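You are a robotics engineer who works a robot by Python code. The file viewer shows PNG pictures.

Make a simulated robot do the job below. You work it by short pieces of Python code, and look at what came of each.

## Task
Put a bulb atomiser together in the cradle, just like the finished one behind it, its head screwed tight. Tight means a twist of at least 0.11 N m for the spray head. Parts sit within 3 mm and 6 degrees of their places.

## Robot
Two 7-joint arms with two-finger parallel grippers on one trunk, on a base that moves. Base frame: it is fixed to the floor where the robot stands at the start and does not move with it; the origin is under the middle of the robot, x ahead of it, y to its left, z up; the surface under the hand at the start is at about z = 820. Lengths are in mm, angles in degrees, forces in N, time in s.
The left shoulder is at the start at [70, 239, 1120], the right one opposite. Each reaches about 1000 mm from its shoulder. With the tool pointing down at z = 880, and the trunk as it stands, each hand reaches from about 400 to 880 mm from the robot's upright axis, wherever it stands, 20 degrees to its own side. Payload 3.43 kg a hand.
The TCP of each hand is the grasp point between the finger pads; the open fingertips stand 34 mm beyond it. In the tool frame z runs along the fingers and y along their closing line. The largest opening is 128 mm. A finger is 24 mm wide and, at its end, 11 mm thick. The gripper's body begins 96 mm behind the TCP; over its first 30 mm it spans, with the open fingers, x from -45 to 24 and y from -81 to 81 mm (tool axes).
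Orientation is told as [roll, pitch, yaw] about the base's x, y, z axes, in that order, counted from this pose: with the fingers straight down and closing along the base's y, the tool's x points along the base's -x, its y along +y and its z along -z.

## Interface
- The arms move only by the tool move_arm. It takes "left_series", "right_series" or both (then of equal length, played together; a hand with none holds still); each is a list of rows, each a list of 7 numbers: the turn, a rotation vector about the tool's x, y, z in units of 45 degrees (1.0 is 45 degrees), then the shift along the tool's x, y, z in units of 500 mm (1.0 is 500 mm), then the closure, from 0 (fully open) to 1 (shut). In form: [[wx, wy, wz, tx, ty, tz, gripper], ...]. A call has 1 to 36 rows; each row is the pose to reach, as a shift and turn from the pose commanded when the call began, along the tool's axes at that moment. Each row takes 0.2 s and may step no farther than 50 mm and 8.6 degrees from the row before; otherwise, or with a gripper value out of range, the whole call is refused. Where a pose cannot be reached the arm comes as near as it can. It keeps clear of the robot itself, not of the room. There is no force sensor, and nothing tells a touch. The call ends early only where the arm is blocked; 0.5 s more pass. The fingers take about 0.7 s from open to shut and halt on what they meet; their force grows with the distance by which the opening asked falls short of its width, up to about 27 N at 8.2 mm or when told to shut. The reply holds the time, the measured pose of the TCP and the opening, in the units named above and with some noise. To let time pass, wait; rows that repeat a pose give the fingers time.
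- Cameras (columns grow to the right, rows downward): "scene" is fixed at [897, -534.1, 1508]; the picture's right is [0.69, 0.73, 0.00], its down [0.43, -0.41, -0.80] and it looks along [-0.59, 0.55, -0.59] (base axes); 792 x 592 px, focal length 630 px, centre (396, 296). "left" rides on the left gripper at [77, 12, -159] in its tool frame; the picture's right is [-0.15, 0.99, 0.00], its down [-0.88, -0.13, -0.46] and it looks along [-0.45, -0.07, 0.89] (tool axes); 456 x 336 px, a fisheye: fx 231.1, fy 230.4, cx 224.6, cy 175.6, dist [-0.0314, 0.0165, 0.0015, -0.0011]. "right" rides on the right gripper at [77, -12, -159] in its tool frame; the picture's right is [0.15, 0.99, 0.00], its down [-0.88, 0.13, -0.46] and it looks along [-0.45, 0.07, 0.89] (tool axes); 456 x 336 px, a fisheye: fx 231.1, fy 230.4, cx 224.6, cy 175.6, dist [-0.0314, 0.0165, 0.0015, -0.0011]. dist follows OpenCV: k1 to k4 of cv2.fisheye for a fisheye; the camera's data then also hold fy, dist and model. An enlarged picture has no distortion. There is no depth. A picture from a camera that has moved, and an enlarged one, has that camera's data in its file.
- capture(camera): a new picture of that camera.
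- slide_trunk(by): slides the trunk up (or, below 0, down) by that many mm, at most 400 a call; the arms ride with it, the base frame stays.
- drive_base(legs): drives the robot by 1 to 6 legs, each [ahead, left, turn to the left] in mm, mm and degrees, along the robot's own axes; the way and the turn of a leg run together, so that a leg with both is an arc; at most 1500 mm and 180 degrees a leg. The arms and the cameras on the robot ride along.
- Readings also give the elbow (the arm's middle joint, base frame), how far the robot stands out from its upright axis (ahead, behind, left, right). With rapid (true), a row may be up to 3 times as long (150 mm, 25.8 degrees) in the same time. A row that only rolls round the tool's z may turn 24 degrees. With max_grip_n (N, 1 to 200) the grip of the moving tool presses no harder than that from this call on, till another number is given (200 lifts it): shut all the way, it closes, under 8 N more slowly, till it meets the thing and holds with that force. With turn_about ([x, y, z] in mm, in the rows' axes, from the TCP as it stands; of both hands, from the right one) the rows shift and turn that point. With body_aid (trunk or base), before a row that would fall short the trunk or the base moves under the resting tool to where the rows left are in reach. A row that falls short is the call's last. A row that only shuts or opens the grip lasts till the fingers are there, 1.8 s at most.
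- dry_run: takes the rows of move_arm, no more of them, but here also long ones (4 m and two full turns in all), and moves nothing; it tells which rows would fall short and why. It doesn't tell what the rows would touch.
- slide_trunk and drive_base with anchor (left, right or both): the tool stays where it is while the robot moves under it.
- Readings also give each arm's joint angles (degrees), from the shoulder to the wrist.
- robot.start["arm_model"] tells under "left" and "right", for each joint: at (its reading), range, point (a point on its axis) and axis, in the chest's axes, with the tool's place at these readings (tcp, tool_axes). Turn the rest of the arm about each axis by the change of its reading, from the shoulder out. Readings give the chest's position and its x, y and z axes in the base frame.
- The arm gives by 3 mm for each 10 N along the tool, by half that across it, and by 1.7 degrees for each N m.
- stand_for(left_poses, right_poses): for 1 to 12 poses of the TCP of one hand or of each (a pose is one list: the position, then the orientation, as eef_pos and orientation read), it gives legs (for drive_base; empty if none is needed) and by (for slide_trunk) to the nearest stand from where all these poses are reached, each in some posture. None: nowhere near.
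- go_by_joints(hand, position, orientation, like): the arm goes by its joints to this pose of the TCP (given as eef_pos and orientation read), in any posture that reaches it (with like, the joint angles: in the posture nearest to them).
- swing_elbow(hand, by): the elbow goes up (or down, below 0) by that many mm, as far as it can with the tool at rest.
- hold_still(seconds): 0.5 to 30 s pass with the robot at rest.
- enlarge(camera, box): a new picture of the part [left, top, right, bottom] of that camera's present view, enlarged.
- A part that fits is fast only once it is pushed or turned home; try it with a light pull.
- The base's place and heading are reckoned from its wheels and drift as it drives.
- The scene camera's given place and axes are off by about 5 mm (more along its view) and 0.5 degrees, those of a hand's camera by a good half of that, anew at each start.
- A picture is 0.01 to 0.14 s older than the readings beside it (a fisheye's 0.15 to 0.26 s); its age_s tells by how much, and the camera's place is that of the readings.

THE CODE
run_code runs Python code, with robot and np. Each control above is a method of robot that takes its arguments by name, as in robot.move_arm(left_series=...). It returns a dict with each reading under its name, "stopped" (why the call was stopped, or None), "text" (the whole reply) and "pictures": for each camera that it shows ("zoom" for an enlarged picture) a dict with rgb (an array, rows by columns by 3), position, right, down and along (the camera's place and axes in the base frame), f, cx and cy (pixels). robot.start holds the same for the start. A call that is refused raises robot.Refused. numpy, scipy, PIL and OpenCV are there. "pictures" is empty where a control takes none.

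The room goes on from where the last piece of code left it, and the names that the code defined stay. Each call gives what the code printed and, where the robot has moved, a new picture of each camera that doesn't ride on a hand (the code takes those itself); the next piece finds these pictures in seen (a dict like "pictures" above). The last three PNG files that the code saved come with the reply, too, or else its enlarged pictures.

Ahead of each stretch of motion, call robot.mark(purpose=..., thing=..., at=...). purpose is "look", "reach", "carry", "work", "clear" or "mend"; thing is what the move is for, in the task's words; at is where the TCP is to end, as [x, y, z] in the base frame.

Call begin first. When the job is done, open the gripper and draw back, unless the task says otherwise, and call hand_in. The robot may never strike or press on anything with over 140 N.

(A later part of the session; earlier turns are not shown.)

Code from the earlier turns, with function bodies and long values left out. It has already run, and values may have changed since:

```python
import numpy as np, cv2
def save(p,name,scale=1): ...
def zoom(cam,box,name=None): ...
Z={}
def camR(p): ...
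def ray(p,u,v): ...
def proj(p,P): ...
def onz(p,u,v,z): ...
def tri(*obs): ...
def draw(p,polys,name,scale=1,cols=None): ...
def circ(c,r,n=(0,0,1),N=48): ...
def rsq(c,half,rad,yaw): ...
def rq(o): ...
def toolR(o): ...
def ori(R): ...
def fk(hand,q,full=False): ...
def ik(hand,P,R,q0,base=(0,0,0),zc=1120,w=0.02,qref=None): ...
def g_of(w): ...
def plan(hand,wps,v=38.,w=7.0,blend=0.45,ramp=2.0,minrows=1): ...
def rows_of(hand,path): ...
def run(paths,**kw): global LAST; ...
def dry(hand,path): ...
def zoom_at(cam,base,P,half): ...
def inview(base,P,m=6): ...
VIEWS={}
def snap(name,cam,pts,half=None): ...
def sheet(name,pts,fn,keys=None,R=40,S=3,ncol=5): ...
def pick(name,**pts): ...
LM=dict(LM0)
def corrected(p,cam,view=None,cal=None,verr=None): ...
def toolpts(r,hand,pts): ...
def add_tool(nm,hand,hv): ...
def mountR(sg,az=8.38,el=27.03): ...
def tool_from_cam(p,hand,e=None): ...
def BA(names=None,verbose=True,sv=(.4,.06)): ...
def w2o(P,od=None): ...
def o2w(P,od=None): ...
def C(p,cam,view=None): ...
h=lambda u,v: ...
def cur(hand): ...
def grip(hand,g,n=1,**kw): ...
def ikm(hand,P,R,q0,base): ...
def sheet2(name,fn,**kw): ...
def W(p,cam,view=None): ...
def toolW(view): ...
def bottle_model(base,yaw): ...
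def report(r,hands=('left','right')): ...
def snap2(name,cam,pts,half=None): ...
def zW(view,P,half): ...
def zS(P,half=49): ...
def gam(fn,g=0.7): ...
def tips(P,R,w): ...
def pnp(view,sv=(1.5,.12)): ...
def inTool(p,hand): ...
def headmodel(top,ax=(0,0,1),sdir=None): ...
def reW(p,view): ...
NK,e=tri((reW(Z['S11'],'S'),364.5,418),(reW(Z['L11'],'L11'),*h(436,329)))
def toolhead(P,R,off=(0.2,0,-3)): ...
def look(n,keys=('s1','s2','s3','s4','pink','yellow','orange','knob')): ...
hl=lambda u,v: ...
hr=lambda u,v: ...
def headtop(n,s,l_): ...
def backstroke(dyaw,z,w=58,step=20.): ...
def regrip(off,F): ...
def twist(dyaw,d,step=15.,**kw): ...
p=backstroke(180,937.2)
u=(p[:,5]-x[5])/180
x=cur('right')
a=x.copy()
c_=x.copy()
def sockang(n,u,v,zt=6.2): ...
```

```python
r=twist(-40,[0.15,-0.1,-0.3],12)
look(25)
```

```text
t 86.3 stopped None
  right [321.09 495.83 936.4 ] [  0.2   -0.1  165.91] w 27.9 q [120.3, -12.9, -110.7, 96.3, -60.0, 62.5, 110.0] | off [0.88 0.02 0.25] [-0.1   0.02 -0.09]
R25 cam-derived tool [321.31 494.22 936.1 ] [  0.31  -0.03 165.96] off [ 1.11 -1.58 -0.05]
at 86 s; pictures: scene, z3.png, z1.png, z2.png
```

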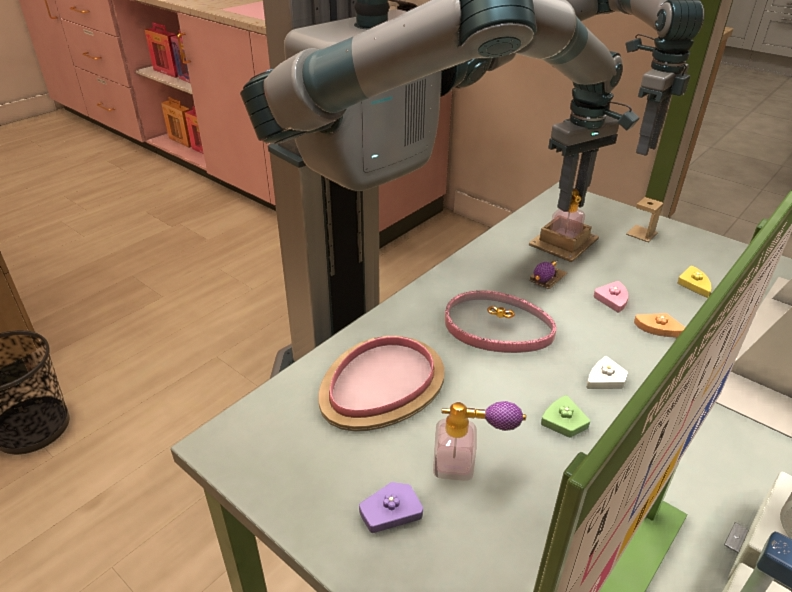

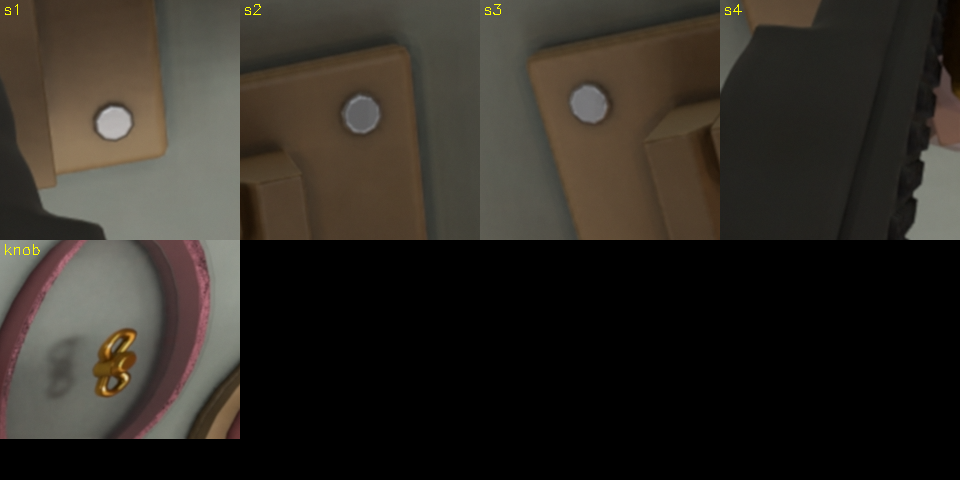

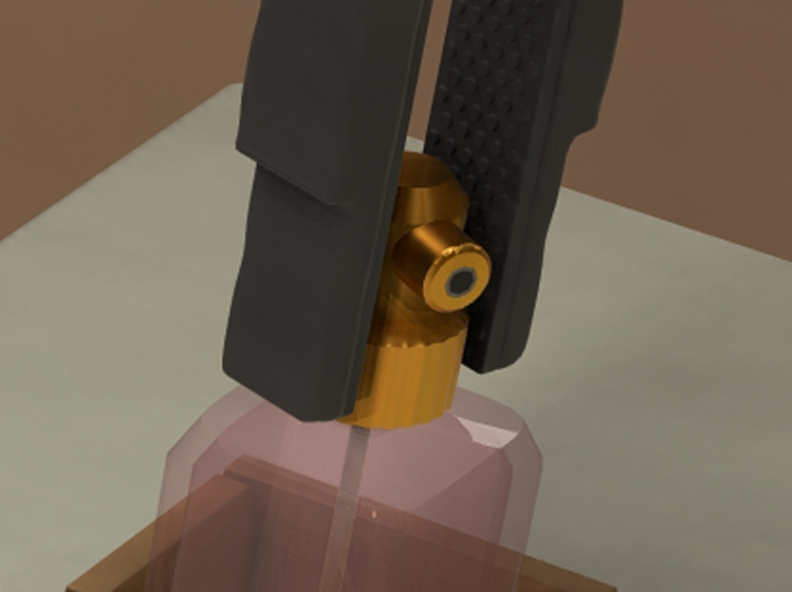

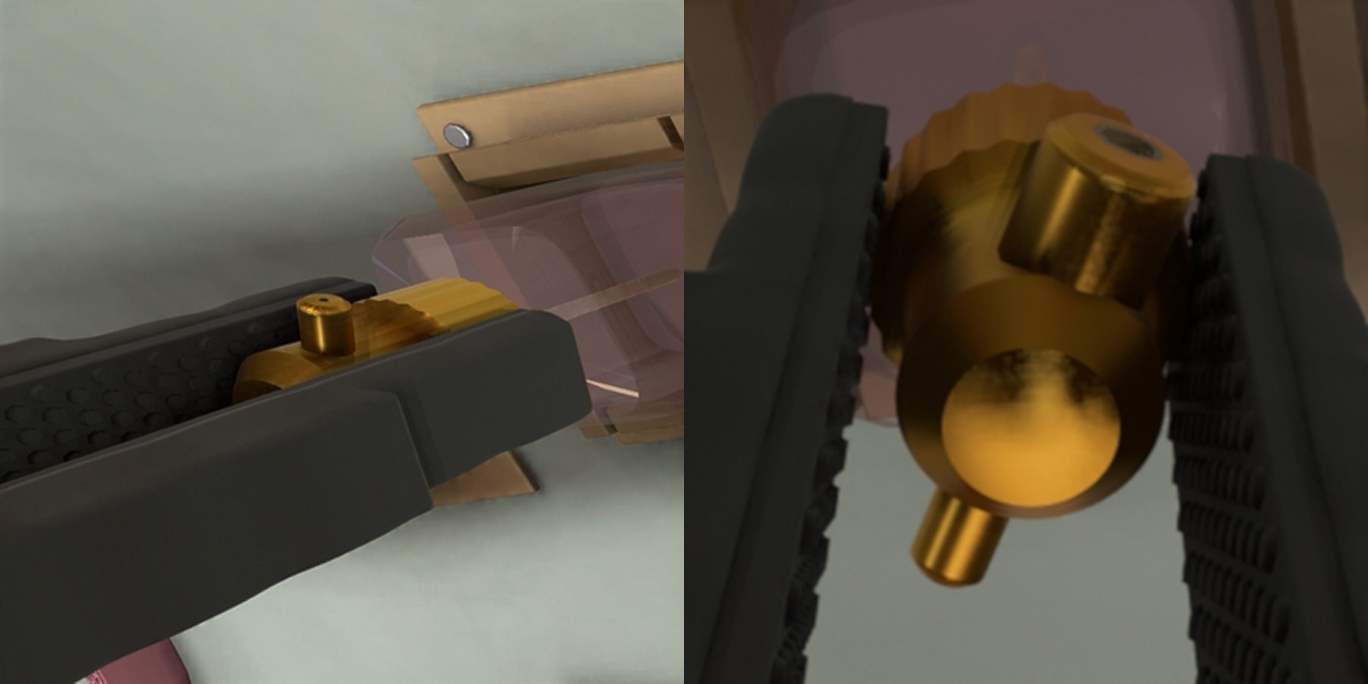

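```python
r=twist(-42,[0.15,-0.1,-0.3],12)
look(26)
```

```text
t 87.8 stopped None
  right [321.19 495.13 937.6 ] [  0.4    0.1  124.21] w 27.9 q [126.3, -15.5, -116.5, 96.2, -51.8, 56.1, 146.5] | off [ 0.83 -0.58  1.75] [-0.33  0.14  0.21]
R26 cam-derived tool [319.   494.63 936.37] [  0.28   0.07 124.36] off [-1.36 -1.07  0.52]
at 88 s; pictures: scene, z3.png, z1.png, z2.png
```

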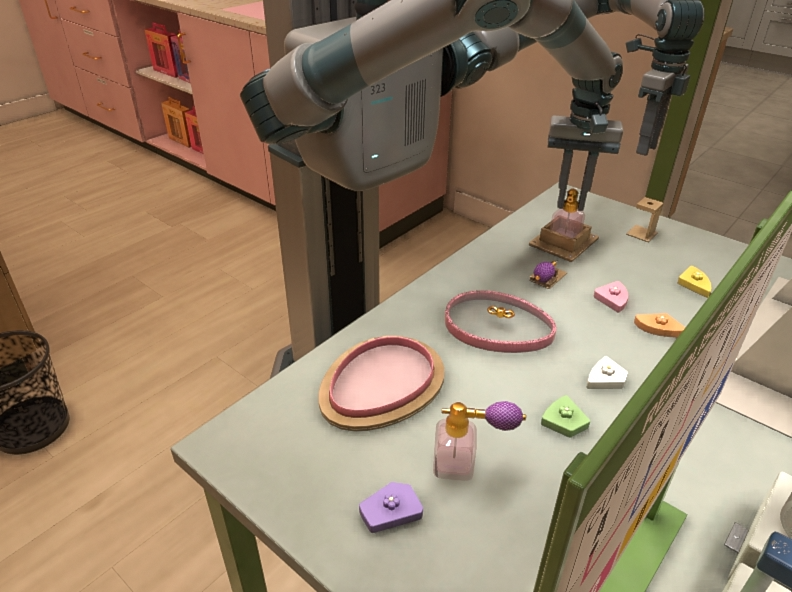

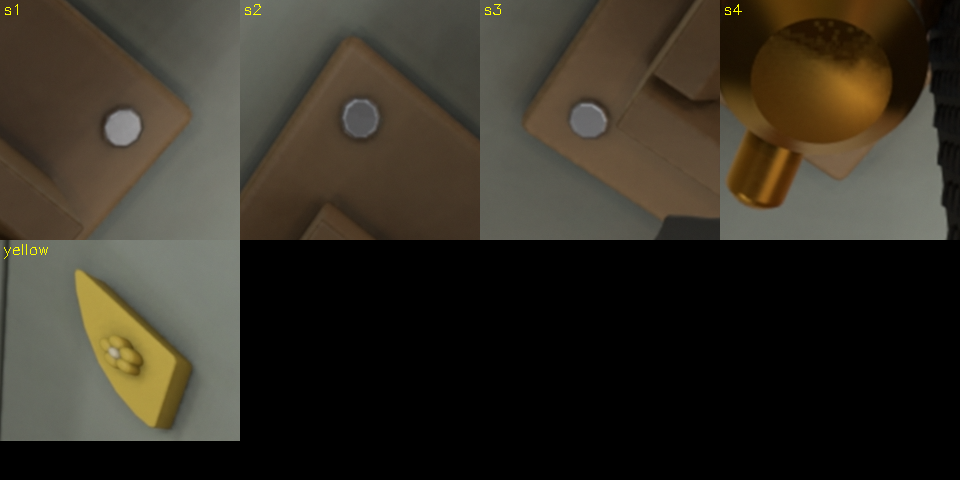

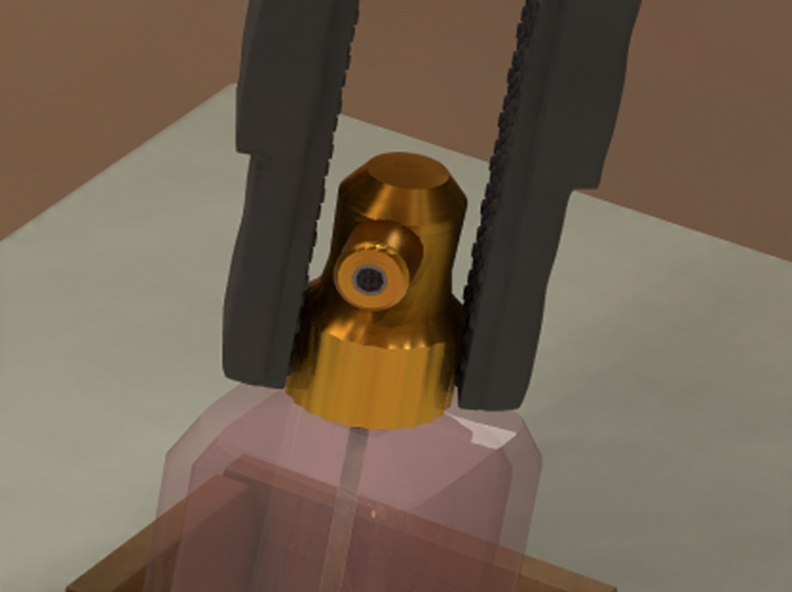

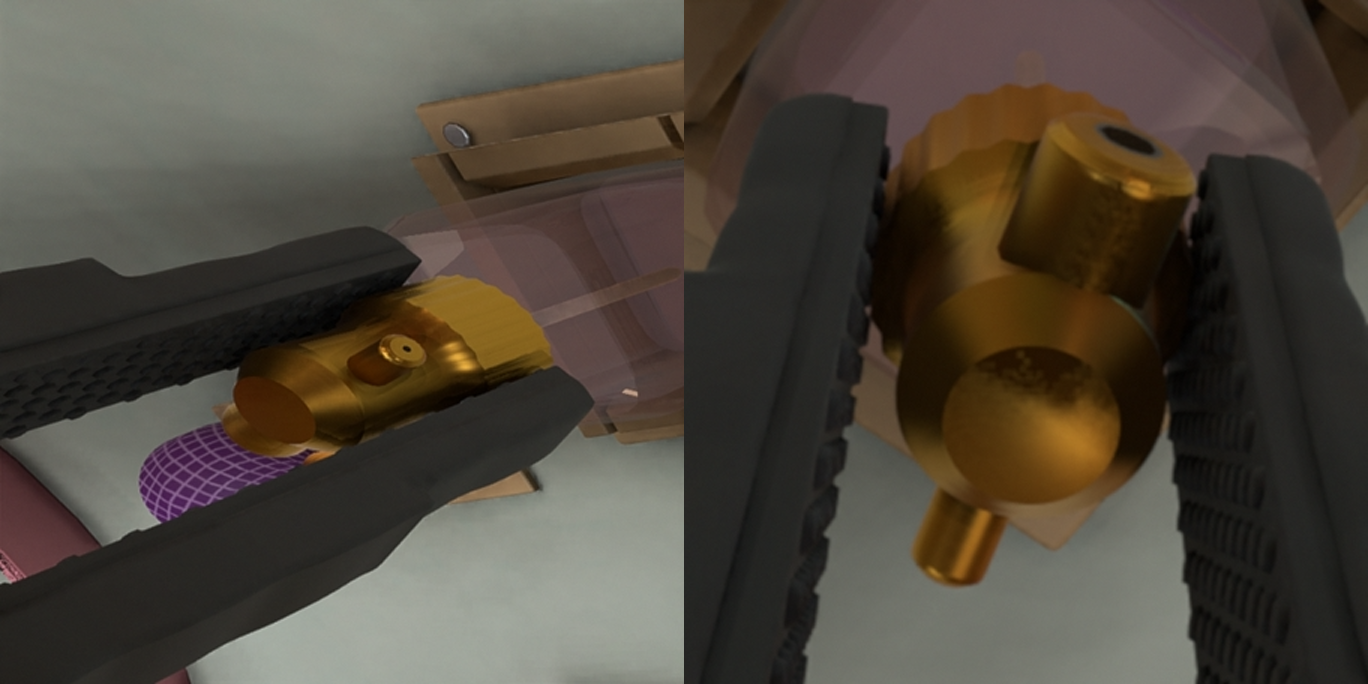

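```python
top=headtop(26,(408,171),(274,411))
x=cur('right'); dry('right',np.array([x+[0,0,0,0,0,-d_,0] for d_ in(8,16,22,26,30,34,38,42)]))
```

```text
top [321.   494.51 940.42] [0.08 0.08] above neck 32.021011761885575
8 rows: right hand would fall short: row 7, 8 (row 7: the arm would meet the robot's body; short by 0.0 mm and 6.0 degrees; another posture of the arm reaches the last pose; with body_aid the robot looks for a place from which the rows are in reach)
at 88 s; pictures: scene
```

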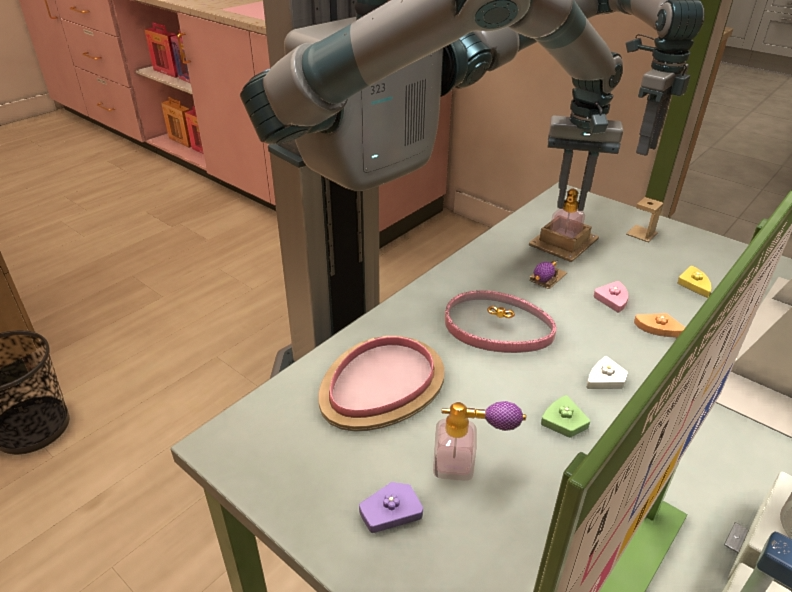

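```python
r=twist(-24,[0.2,0,-0.15],8)
look(27)
```

```text
t 89.0 stopped None
  right [321.39 495.03 937.5 ] [  0.2   -0.   100.51] w 27.9 q [130.0, -17.4, -120.2, 96.3, -45.8, 51.9, 166.0] | off [ 0.84 -0.68  1.8 ] [-0.12  0.08  0.51]
R27 cam-derived tool [320.16 493.95 936.28] [  0.27  -0.09 100.62] off [-0.39 -1.76  0.58]
at 89 s; pictures: scene, z3.png, z1.png, z2.png
```

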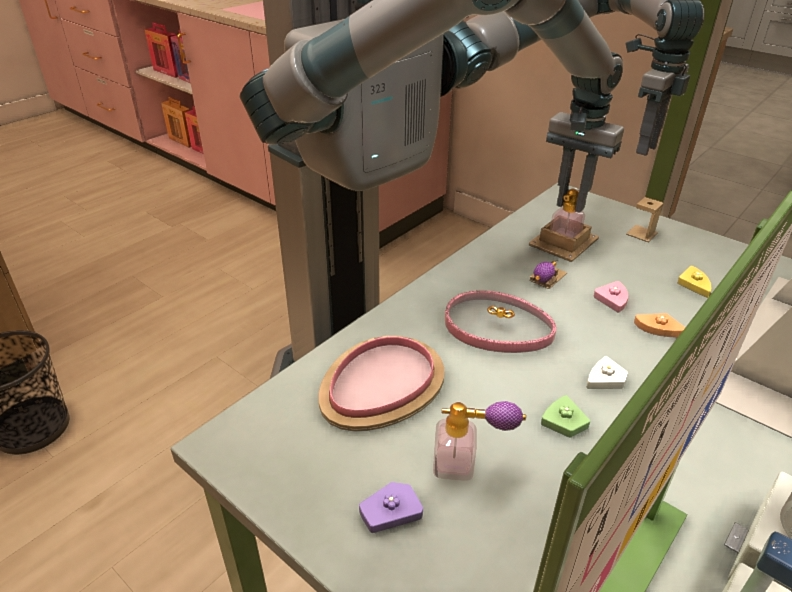

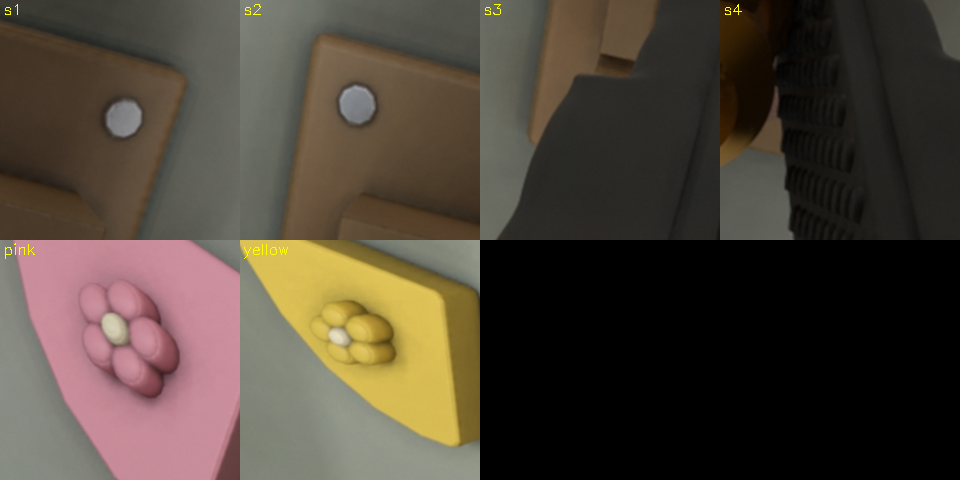

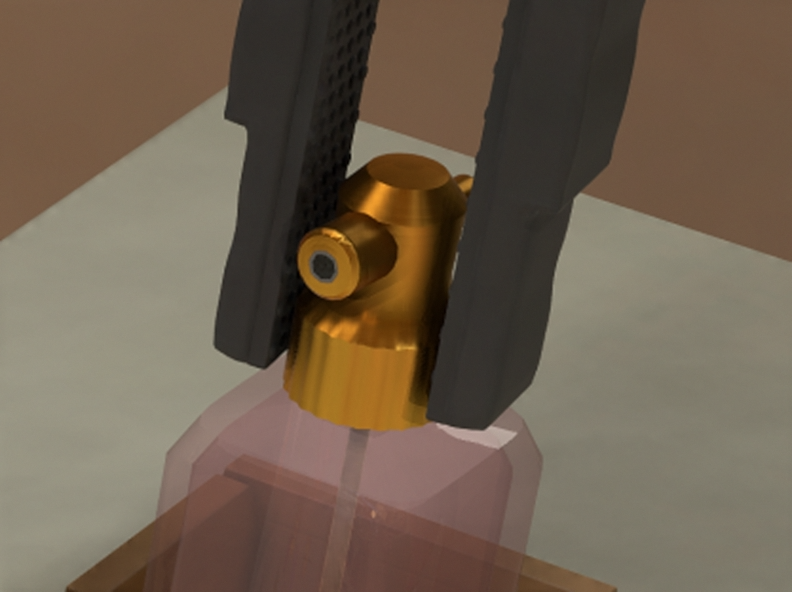

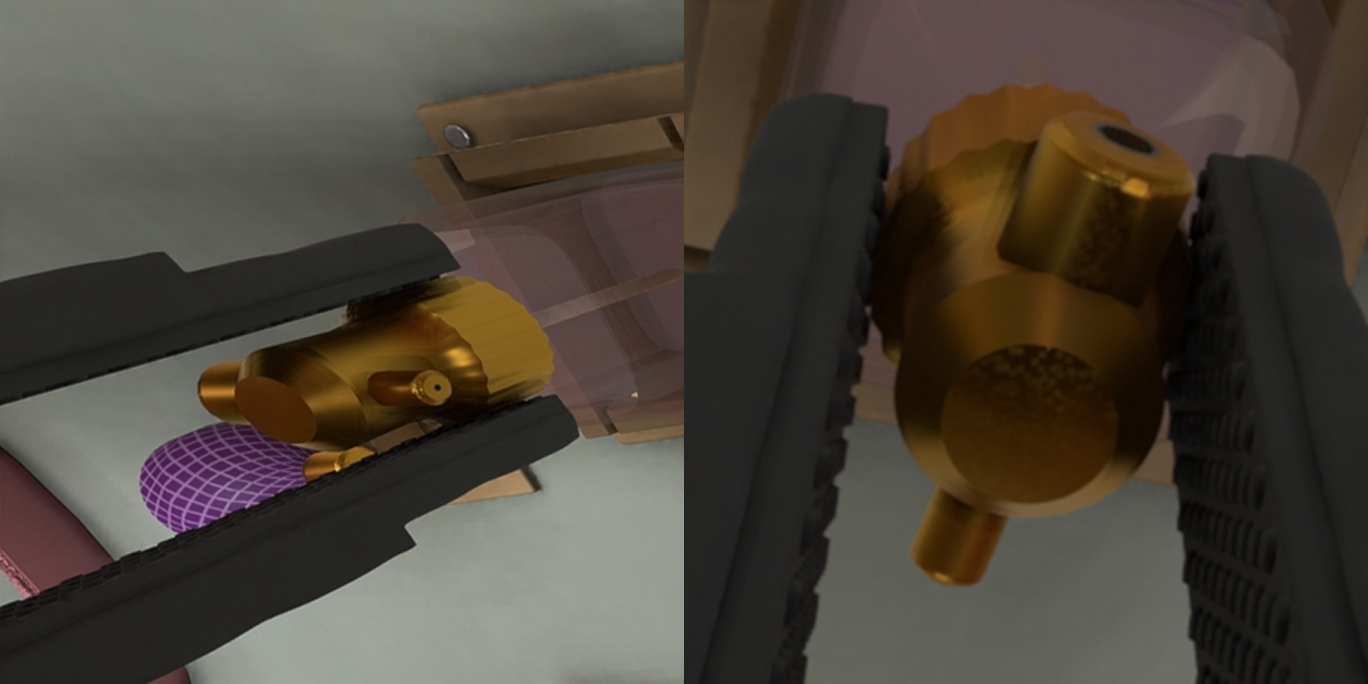

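```python
x=cur('right'); p=backstroke(180,935.8); u=(p[:,5]-x[5])/180; p[:,0]-=0.7*u; p[:,1]+=0.3*u
r=run({'right':p})
x=cur('right'); a=x.copy(); a[6]=g_of(36); c_=x.copy(); c_[6]=1
r=run({'right':np.array([a,c_])},max_grip_n=10)
Z['R28a']=zoom('right',[186,130,258,202])
r=twist(-40,[0.1,-0.1,-0.3],10)
look(28)
def pair(a,b_): save(np.hstack([cv2.resize(np.array(Z[c]['rgb']),(684,684),interpolation=cv2.INTER_CUBIC) for c in(a,b_)]),'z3.png')
pair('R28a','R28')
```

```text
t 92.1 stopped None
  right [321.59 495.13 936.2 ] [  0.    -0.3  -79.79] w 58.3 q [107.4, -9.9, -98.7, 96.4, -74.1, 77.1, 2.8] | off [ 1.73 -0.88  0.4 ] [-0.21  0.06  0.21]
t 95.3 stopped None
  right [321.69 493.83 935.9 ] [  0.    -0.4  -79.69] w 28.4 q [107.4, -9.8, -98.6, 96.4, -74.1, 77.2, 2.7] | off [ 1.84 -2.18  0.1 ] [-0.31  0.05  0.31]
t 96.9 stopped None
  right [320.59 495.43 936.4 ] [   0.2    -0.5  -119.49] w 28.6 q [111.6, -10.7, -102.3, 96.0, -69.7, 72.9, 40.6] | off [ 0.63 -0.48  0.9 ] [-0.4   0.11  0.52]
R28 cam-derived tool [320.75 495.06 936.14] [   0.21   -0.66 -119.45] off [ 0.79 -0.85  0.64]
at 97 s; pictures: scene, z1.png, z2.png, z3.png
```

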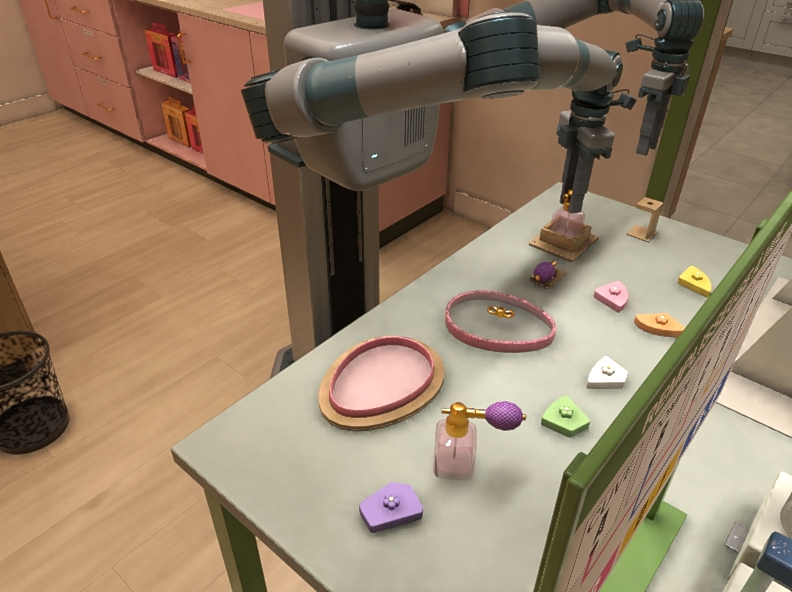

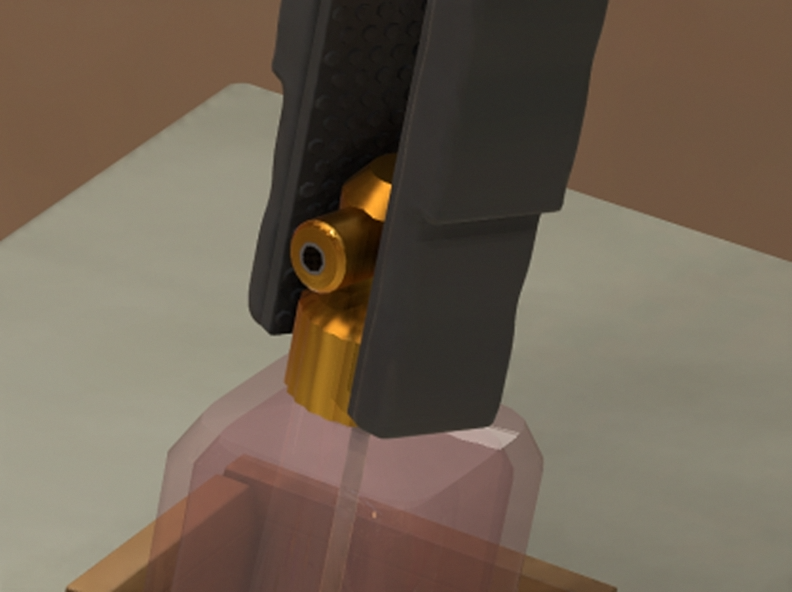

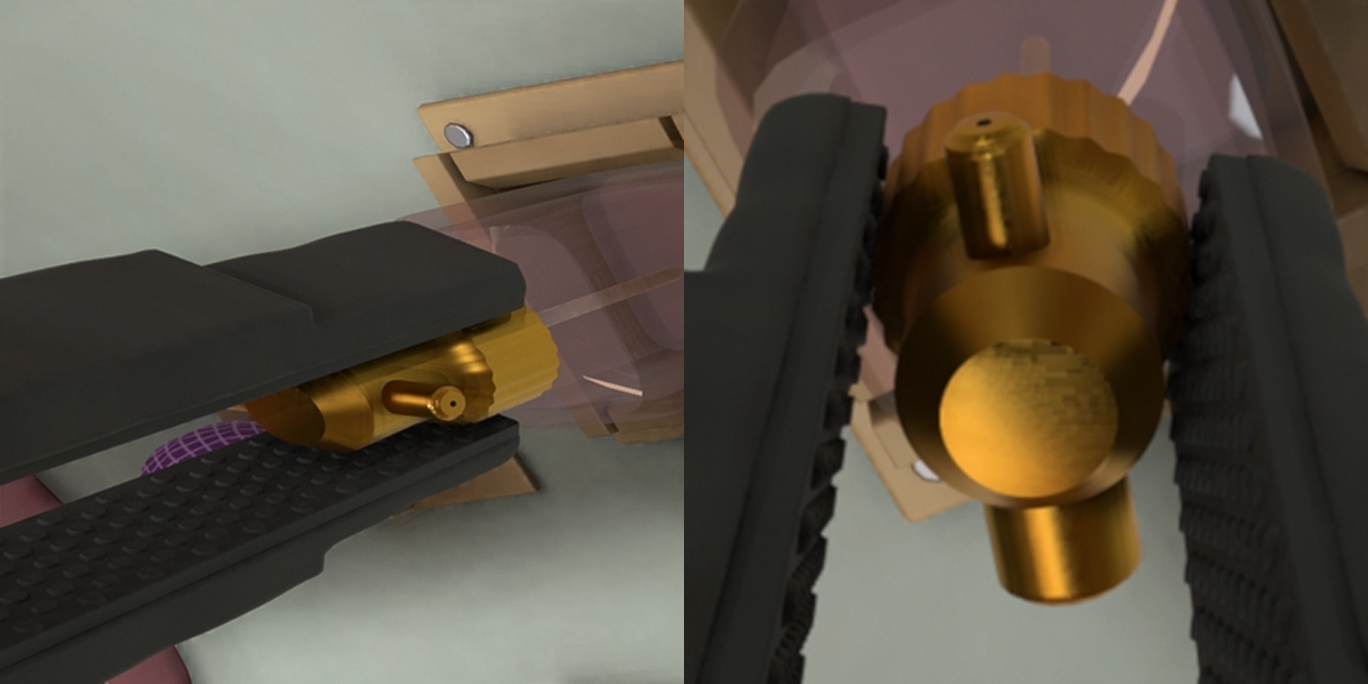

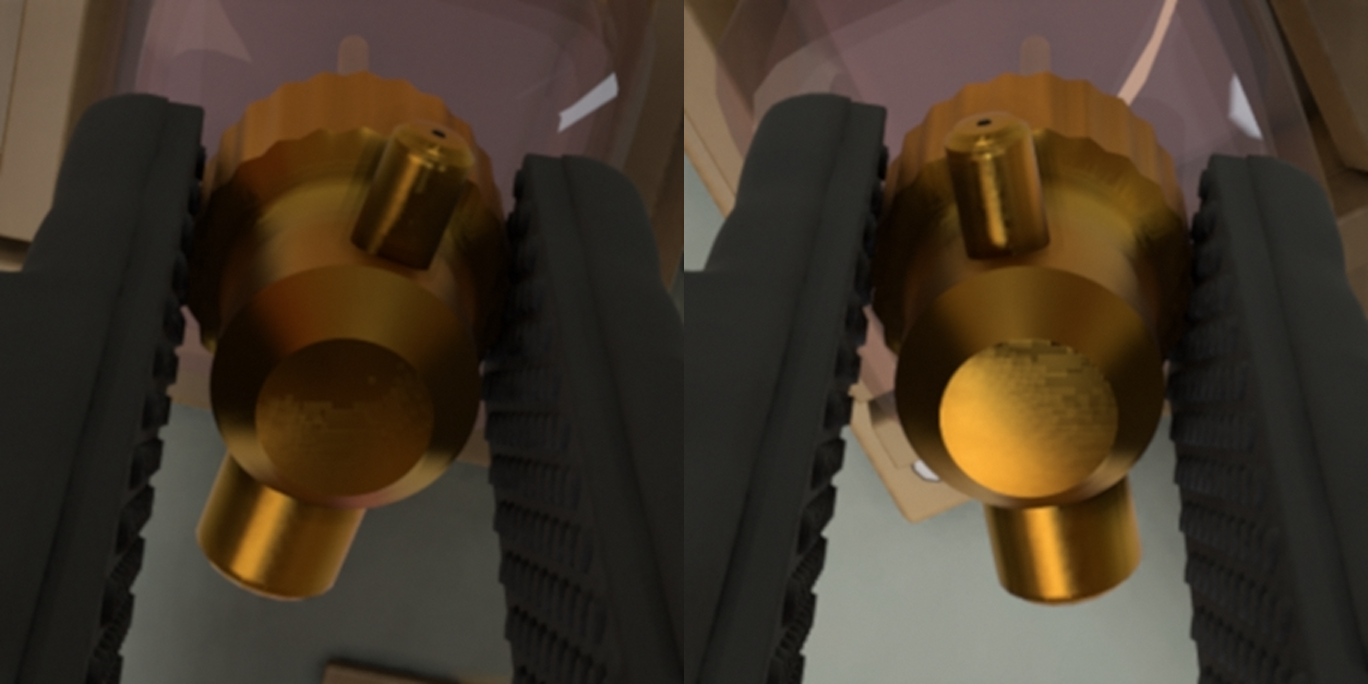

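```python
print(sockang('R28a',439,134,6.6),sockang('R28',984-684,122,6.6))
r=twist(-8,[0,0,0],3,max_grip_n=15)
look(29); pair('R28','R29')
```

```text
(array([21.64,  4.4 ,  6.6 ]), np.float64(11.490202849473004)) (array([21.  , -6.61,  6.6 ]), np.float64(-17.484898132950747))
t 98.1 stopped None
  right [321.89 496.13 937.3 ] [   0.     -0.3  -127.49] w 28.7 q [112.2, -10.8, -103.0, 95.9, -68.9, 71.9, 48.0] | off [1.93 0.22 1.8 ] [-0.1   0.2   0.51]
R29 cam-derived tool [322.8  495.29 935.67] [   0.16   -0.62 -127.35] off [ 2.84 -0.62  0.17]
at 98 s; pictures: scene, z1.png, z2.png, z3.png
```

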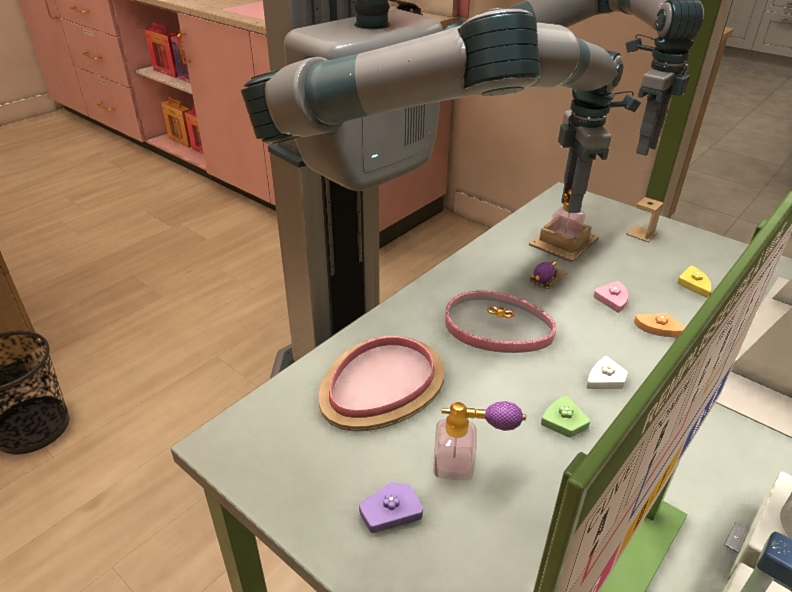

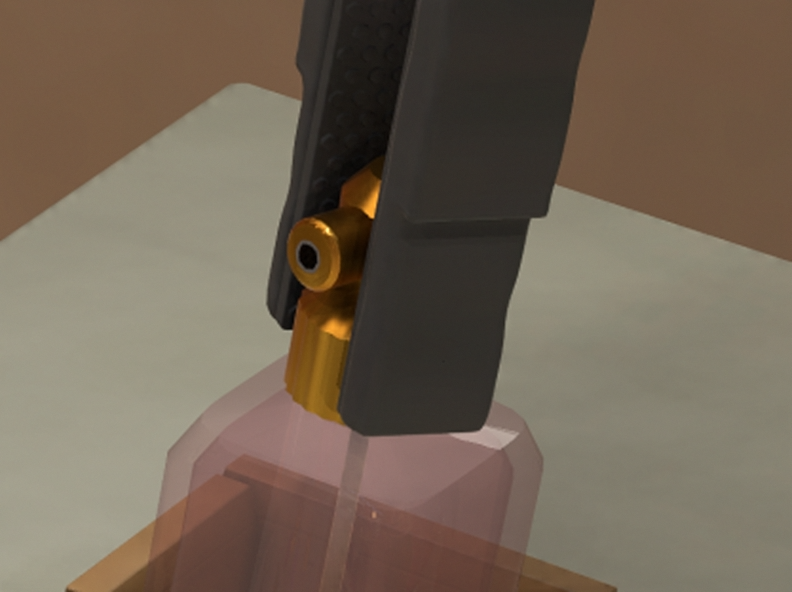

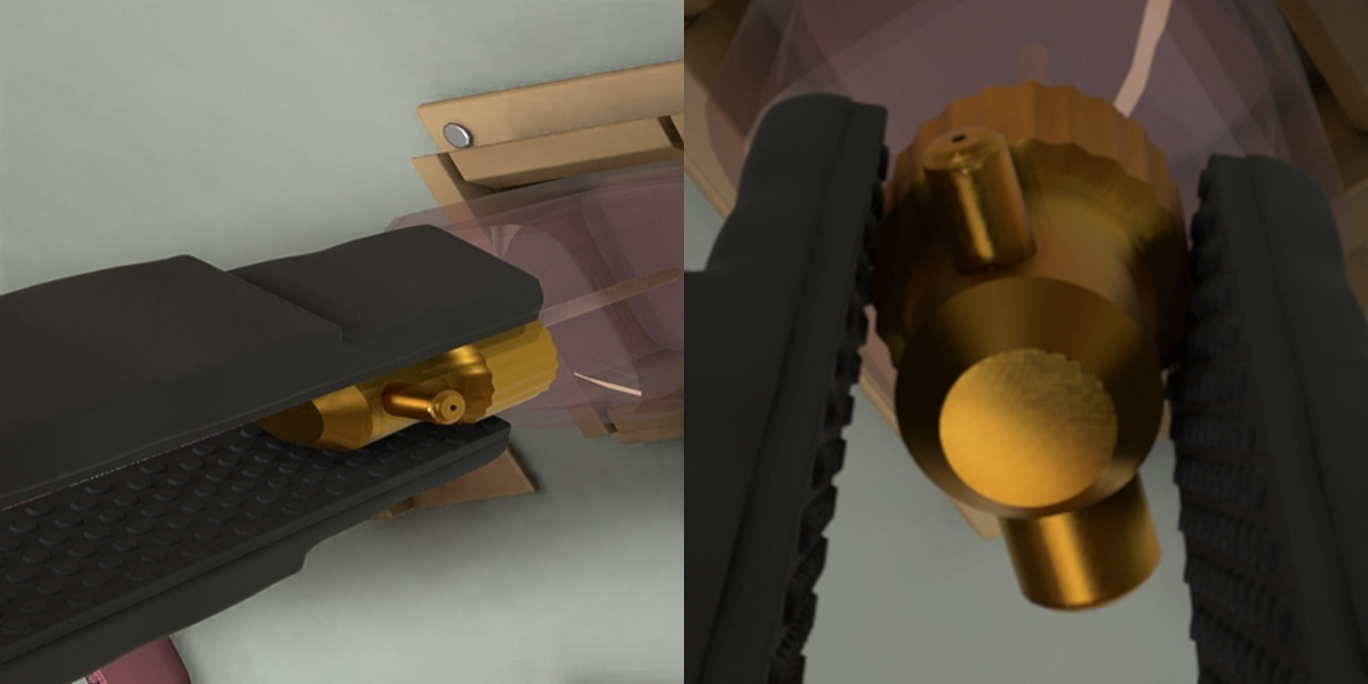

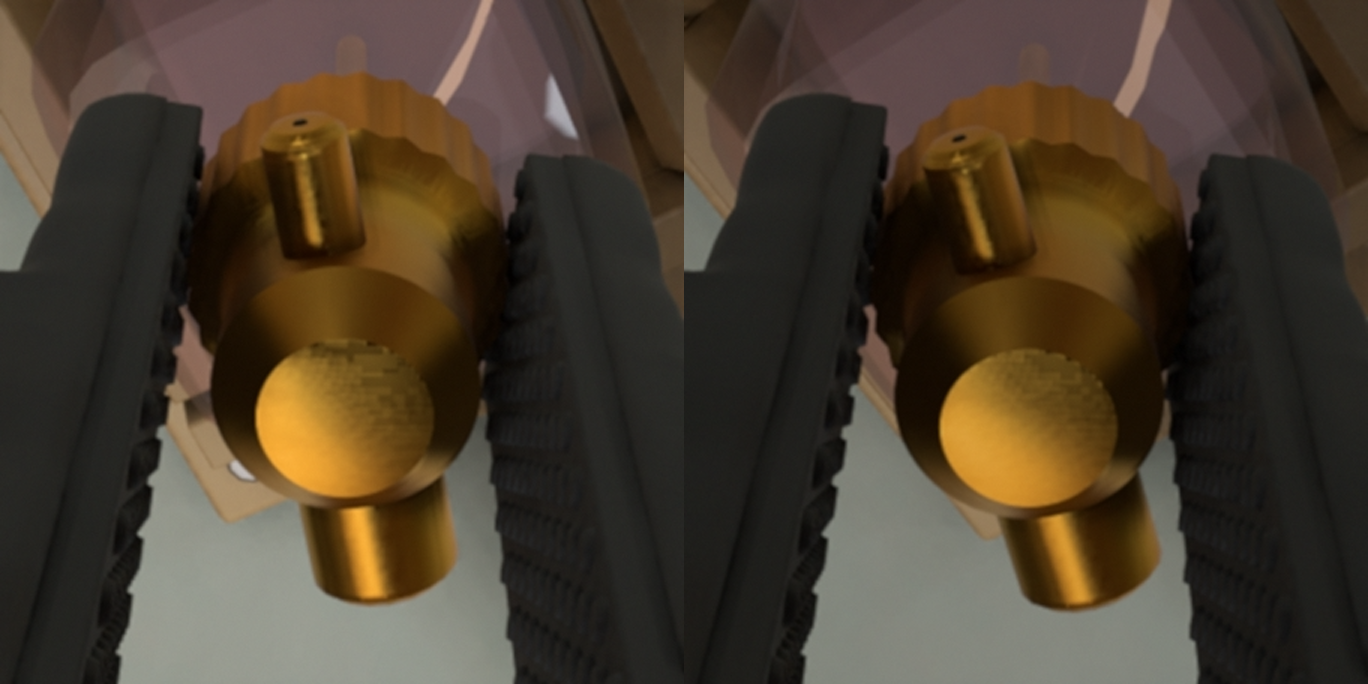

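```python
def scr(n):
    out={}
    for k,p in VIEWS[n]['z'].items(): out[k]=p
    return out
robot.mark(purpose='clear',thing='spray head',at=w2o([NK[0],NK[1],990]).tolist())
boxes=[[60,20,150,110],[330,20,420,110],[20,120,110,210],[350,130,440,220],[180,0,270,90]]
A=[zoom('right',b_) for b_ in boxes]
r=grip('right',g_of(60))
Bq=[zoom('right',b_) for b_ in boxes]
look(30)
save(np.vstack([np.hstack([cv2.resize(np.array(p['rgb']),(228,228)) for p in S_]) for S_ in(A,Bq)]),'z3.png')
cs,lb=W(Z['cradle'],'scene'),C(Z['L_bulb'],'left','L0')
for nm,a,b_ in[('tip',(346,363),(337,236)),('rear',(225,465),(113,295)),('ctr',(266,430),(192,275)),('rail',(341,466),(260,297)),('plate',(403,437),(378,286))]:
    print(nm,tri((cs,*a),(lb,*b_)))
```

```text
t 98.7 stopped None
  right [321.99 495.13 936.4 ] [   0.      0.1  -127.99] w 60.7 q [112.4, -10.6, -103.0, 96.4, -69.2, 71.5, 48.9] | off [ 2.03 -0.78  0.9 ] [ 0.22 -0.04  0.01]
R30 cam-derived tool [322.7  493.36 936.38] [   0.16   -0.11 -127.88] off [ 2.75 -2.54  0.88]
tip (array([372.12, 394.38, 842.7 ]), array([0.08, 0.08]))
rear (array([379.93, 317.95, 842.67]), array([0.38, 0.38]))
ctr (array([377.04, 344.75, 841.84]), array([0.32, 0.32]))
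rail (array([391.69, 363.83, 826.92]), array([2.26, 2.26]))
plate (array([392.91, 402.65, 820.33]), array([0.2, 0.2]))
at 99 s; pictures: scene, z1.png, z2.png, z3.png
```

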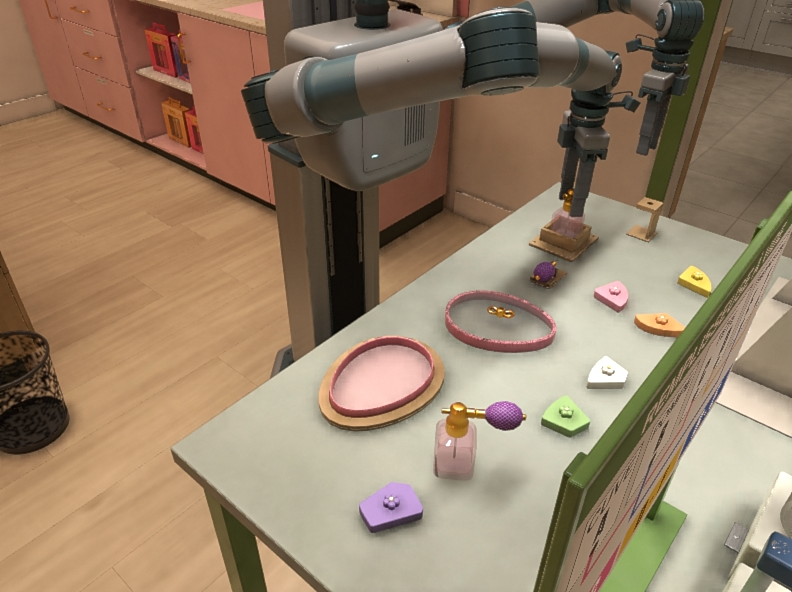

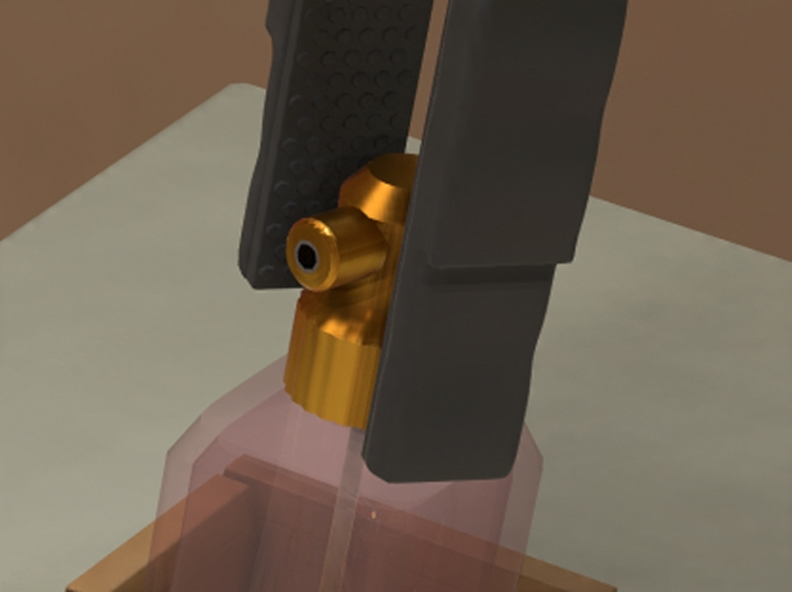

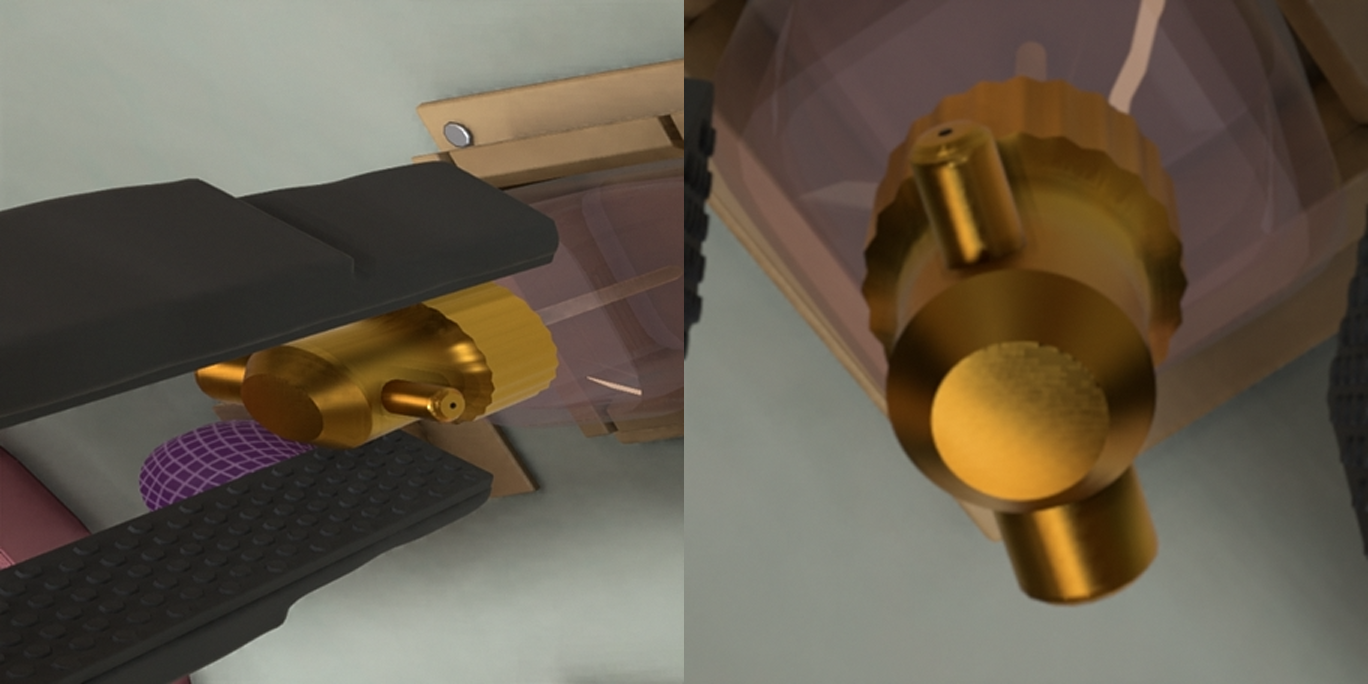

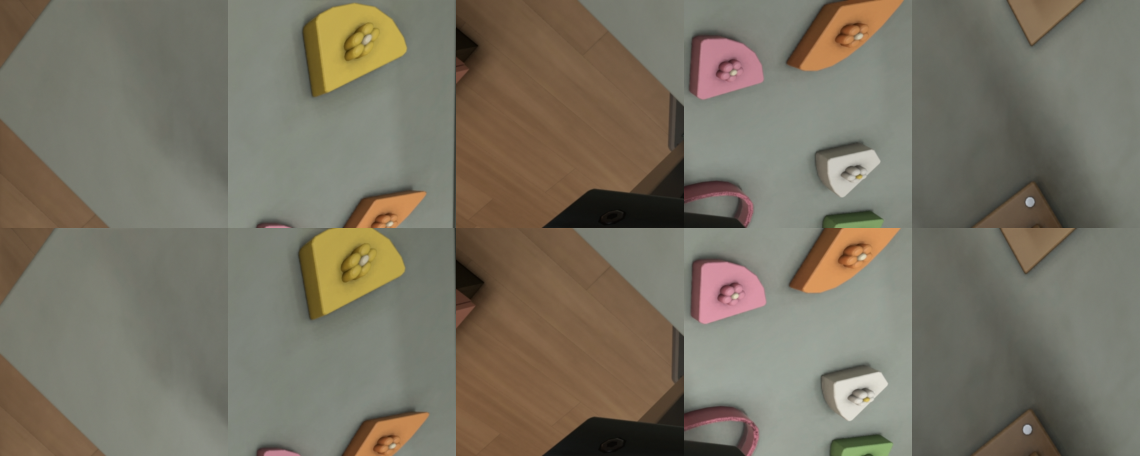

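```python
sheet2('R30','z3.png',R=120,S=1,ncol=4)
BC=np.array([377.2,344.8,842.7]); yb=-84.2
x=cur('right')
pr=plan('right',[([x[0],x[1],1000],[0,0,-126],g_of(60)),([BC[0]-3,BC[1]+8,975],[0,0,yb-3],g_of(64)),([BC[0]-1.5,BC[1]+0.8,915],[0,0,yb],g_of(64))],v=28,w=6,blend=0.25,ramp=2)
print(np.c_[pr[:,:3],pr[:,5]].round()); dry('right',pr)
```

```text
[[ 320.  496.  942. -128.]
 [ 320.  496.  962. -127.]
 [ 320.  496.  989. -126.]
 [ 327.  478.  997. -121.]
 [ 335.  457.  993. -115.]
 [ 343.  436.  989. -110.]
 [ 351.  414.  986. -104.]
 [ 359.  393.  982.  -98.]
 [ 367.  372.  978.  -92.]
 [ 374.  353.  968.  -87.]
 [ 375.  349.  942.  -86.]
 [ 376.  346.  922.  -85.]
 [ 376.  346.  915.  -84.]]
13 rows: every row is in reach
at 99 s; pictures: scene, z3.png
```

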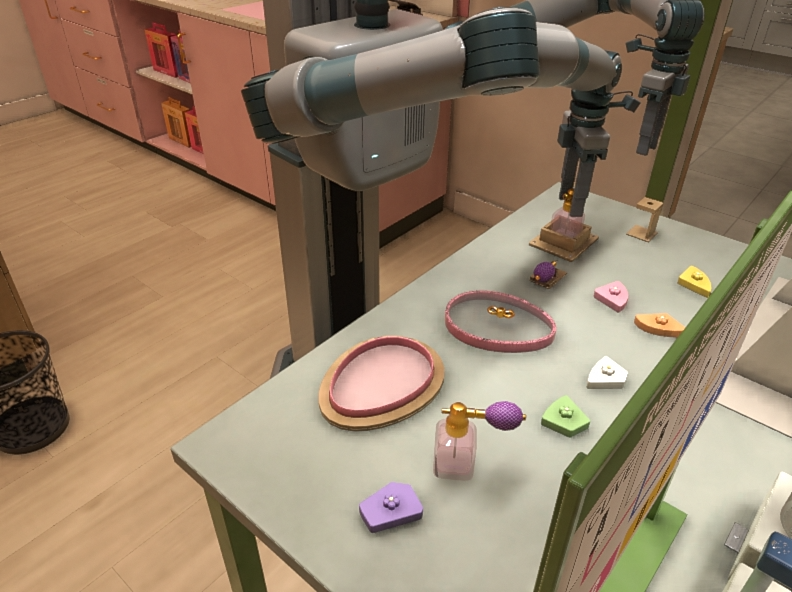

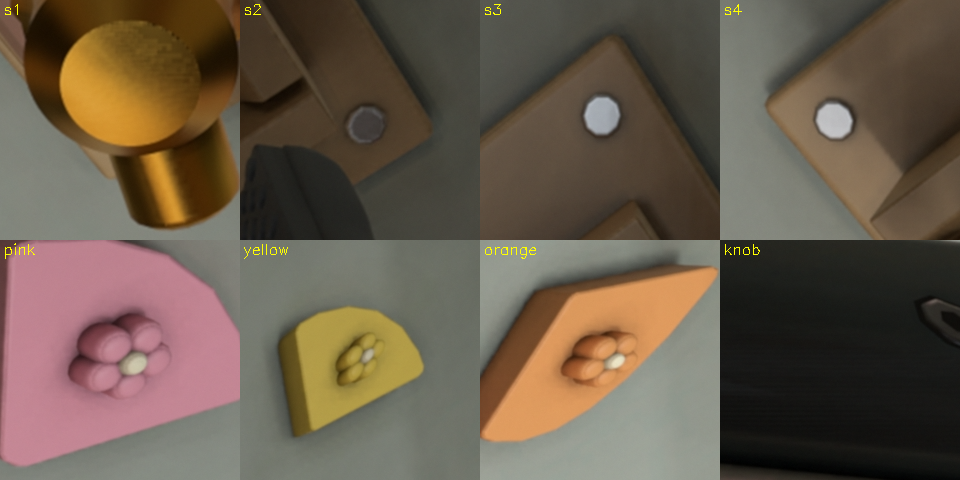

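```python
pick('R30',s2=(366,123),s3=(602,115),s4=(834,120),pink=(133,364),yellow=(368,355),orange=(615,361))
pnp('R30',sv=(1.5,.2))
robot.mark(purpose='reach',thing='bulb',at=w2o([BC[0],BC[1],867]).tolist())
r=run({'right':pr})
snap2('R31','right',{k:LM[k] for k in('s1','s2','s3','pink','orange','white','knob','yellow')}); sheet2('R31','z3.png',R=120,S=1,ncol=4)
Z['R31']=zW('R31',BC+[-1,12,0],48); save(Z['R31'],'z1.png',2)
Z['S31']=zS(BC+[0,10,5],26); save(Z['S31'],'z2.png')
```

```text
R30 tool [320.97 494.91 936.21] [   0.04   -0.06 -127.91] err [-1.51  1.22 -0.08  0.11  0.07 -0.03] res 1.0157345764689936
t 101.8 stopped None
  right [377.69 343.24 915.8 ] [  0.     0.   -84.19] w 63.3 q [105.0, 10.5, -101.8, 109.2, -78.9, 77.0, 0.0] | off [ 1.99 -2.36  0.8 ] [0.   0.   0.01]
R31 cam-derived tool [378.83 344.62 914.43] [ -0.06  -0.25 -84.14] off [ 3.13 -0.98 -0.57]
at 102 s; pictures: scene, z3.png, z1.png, z2.png
```

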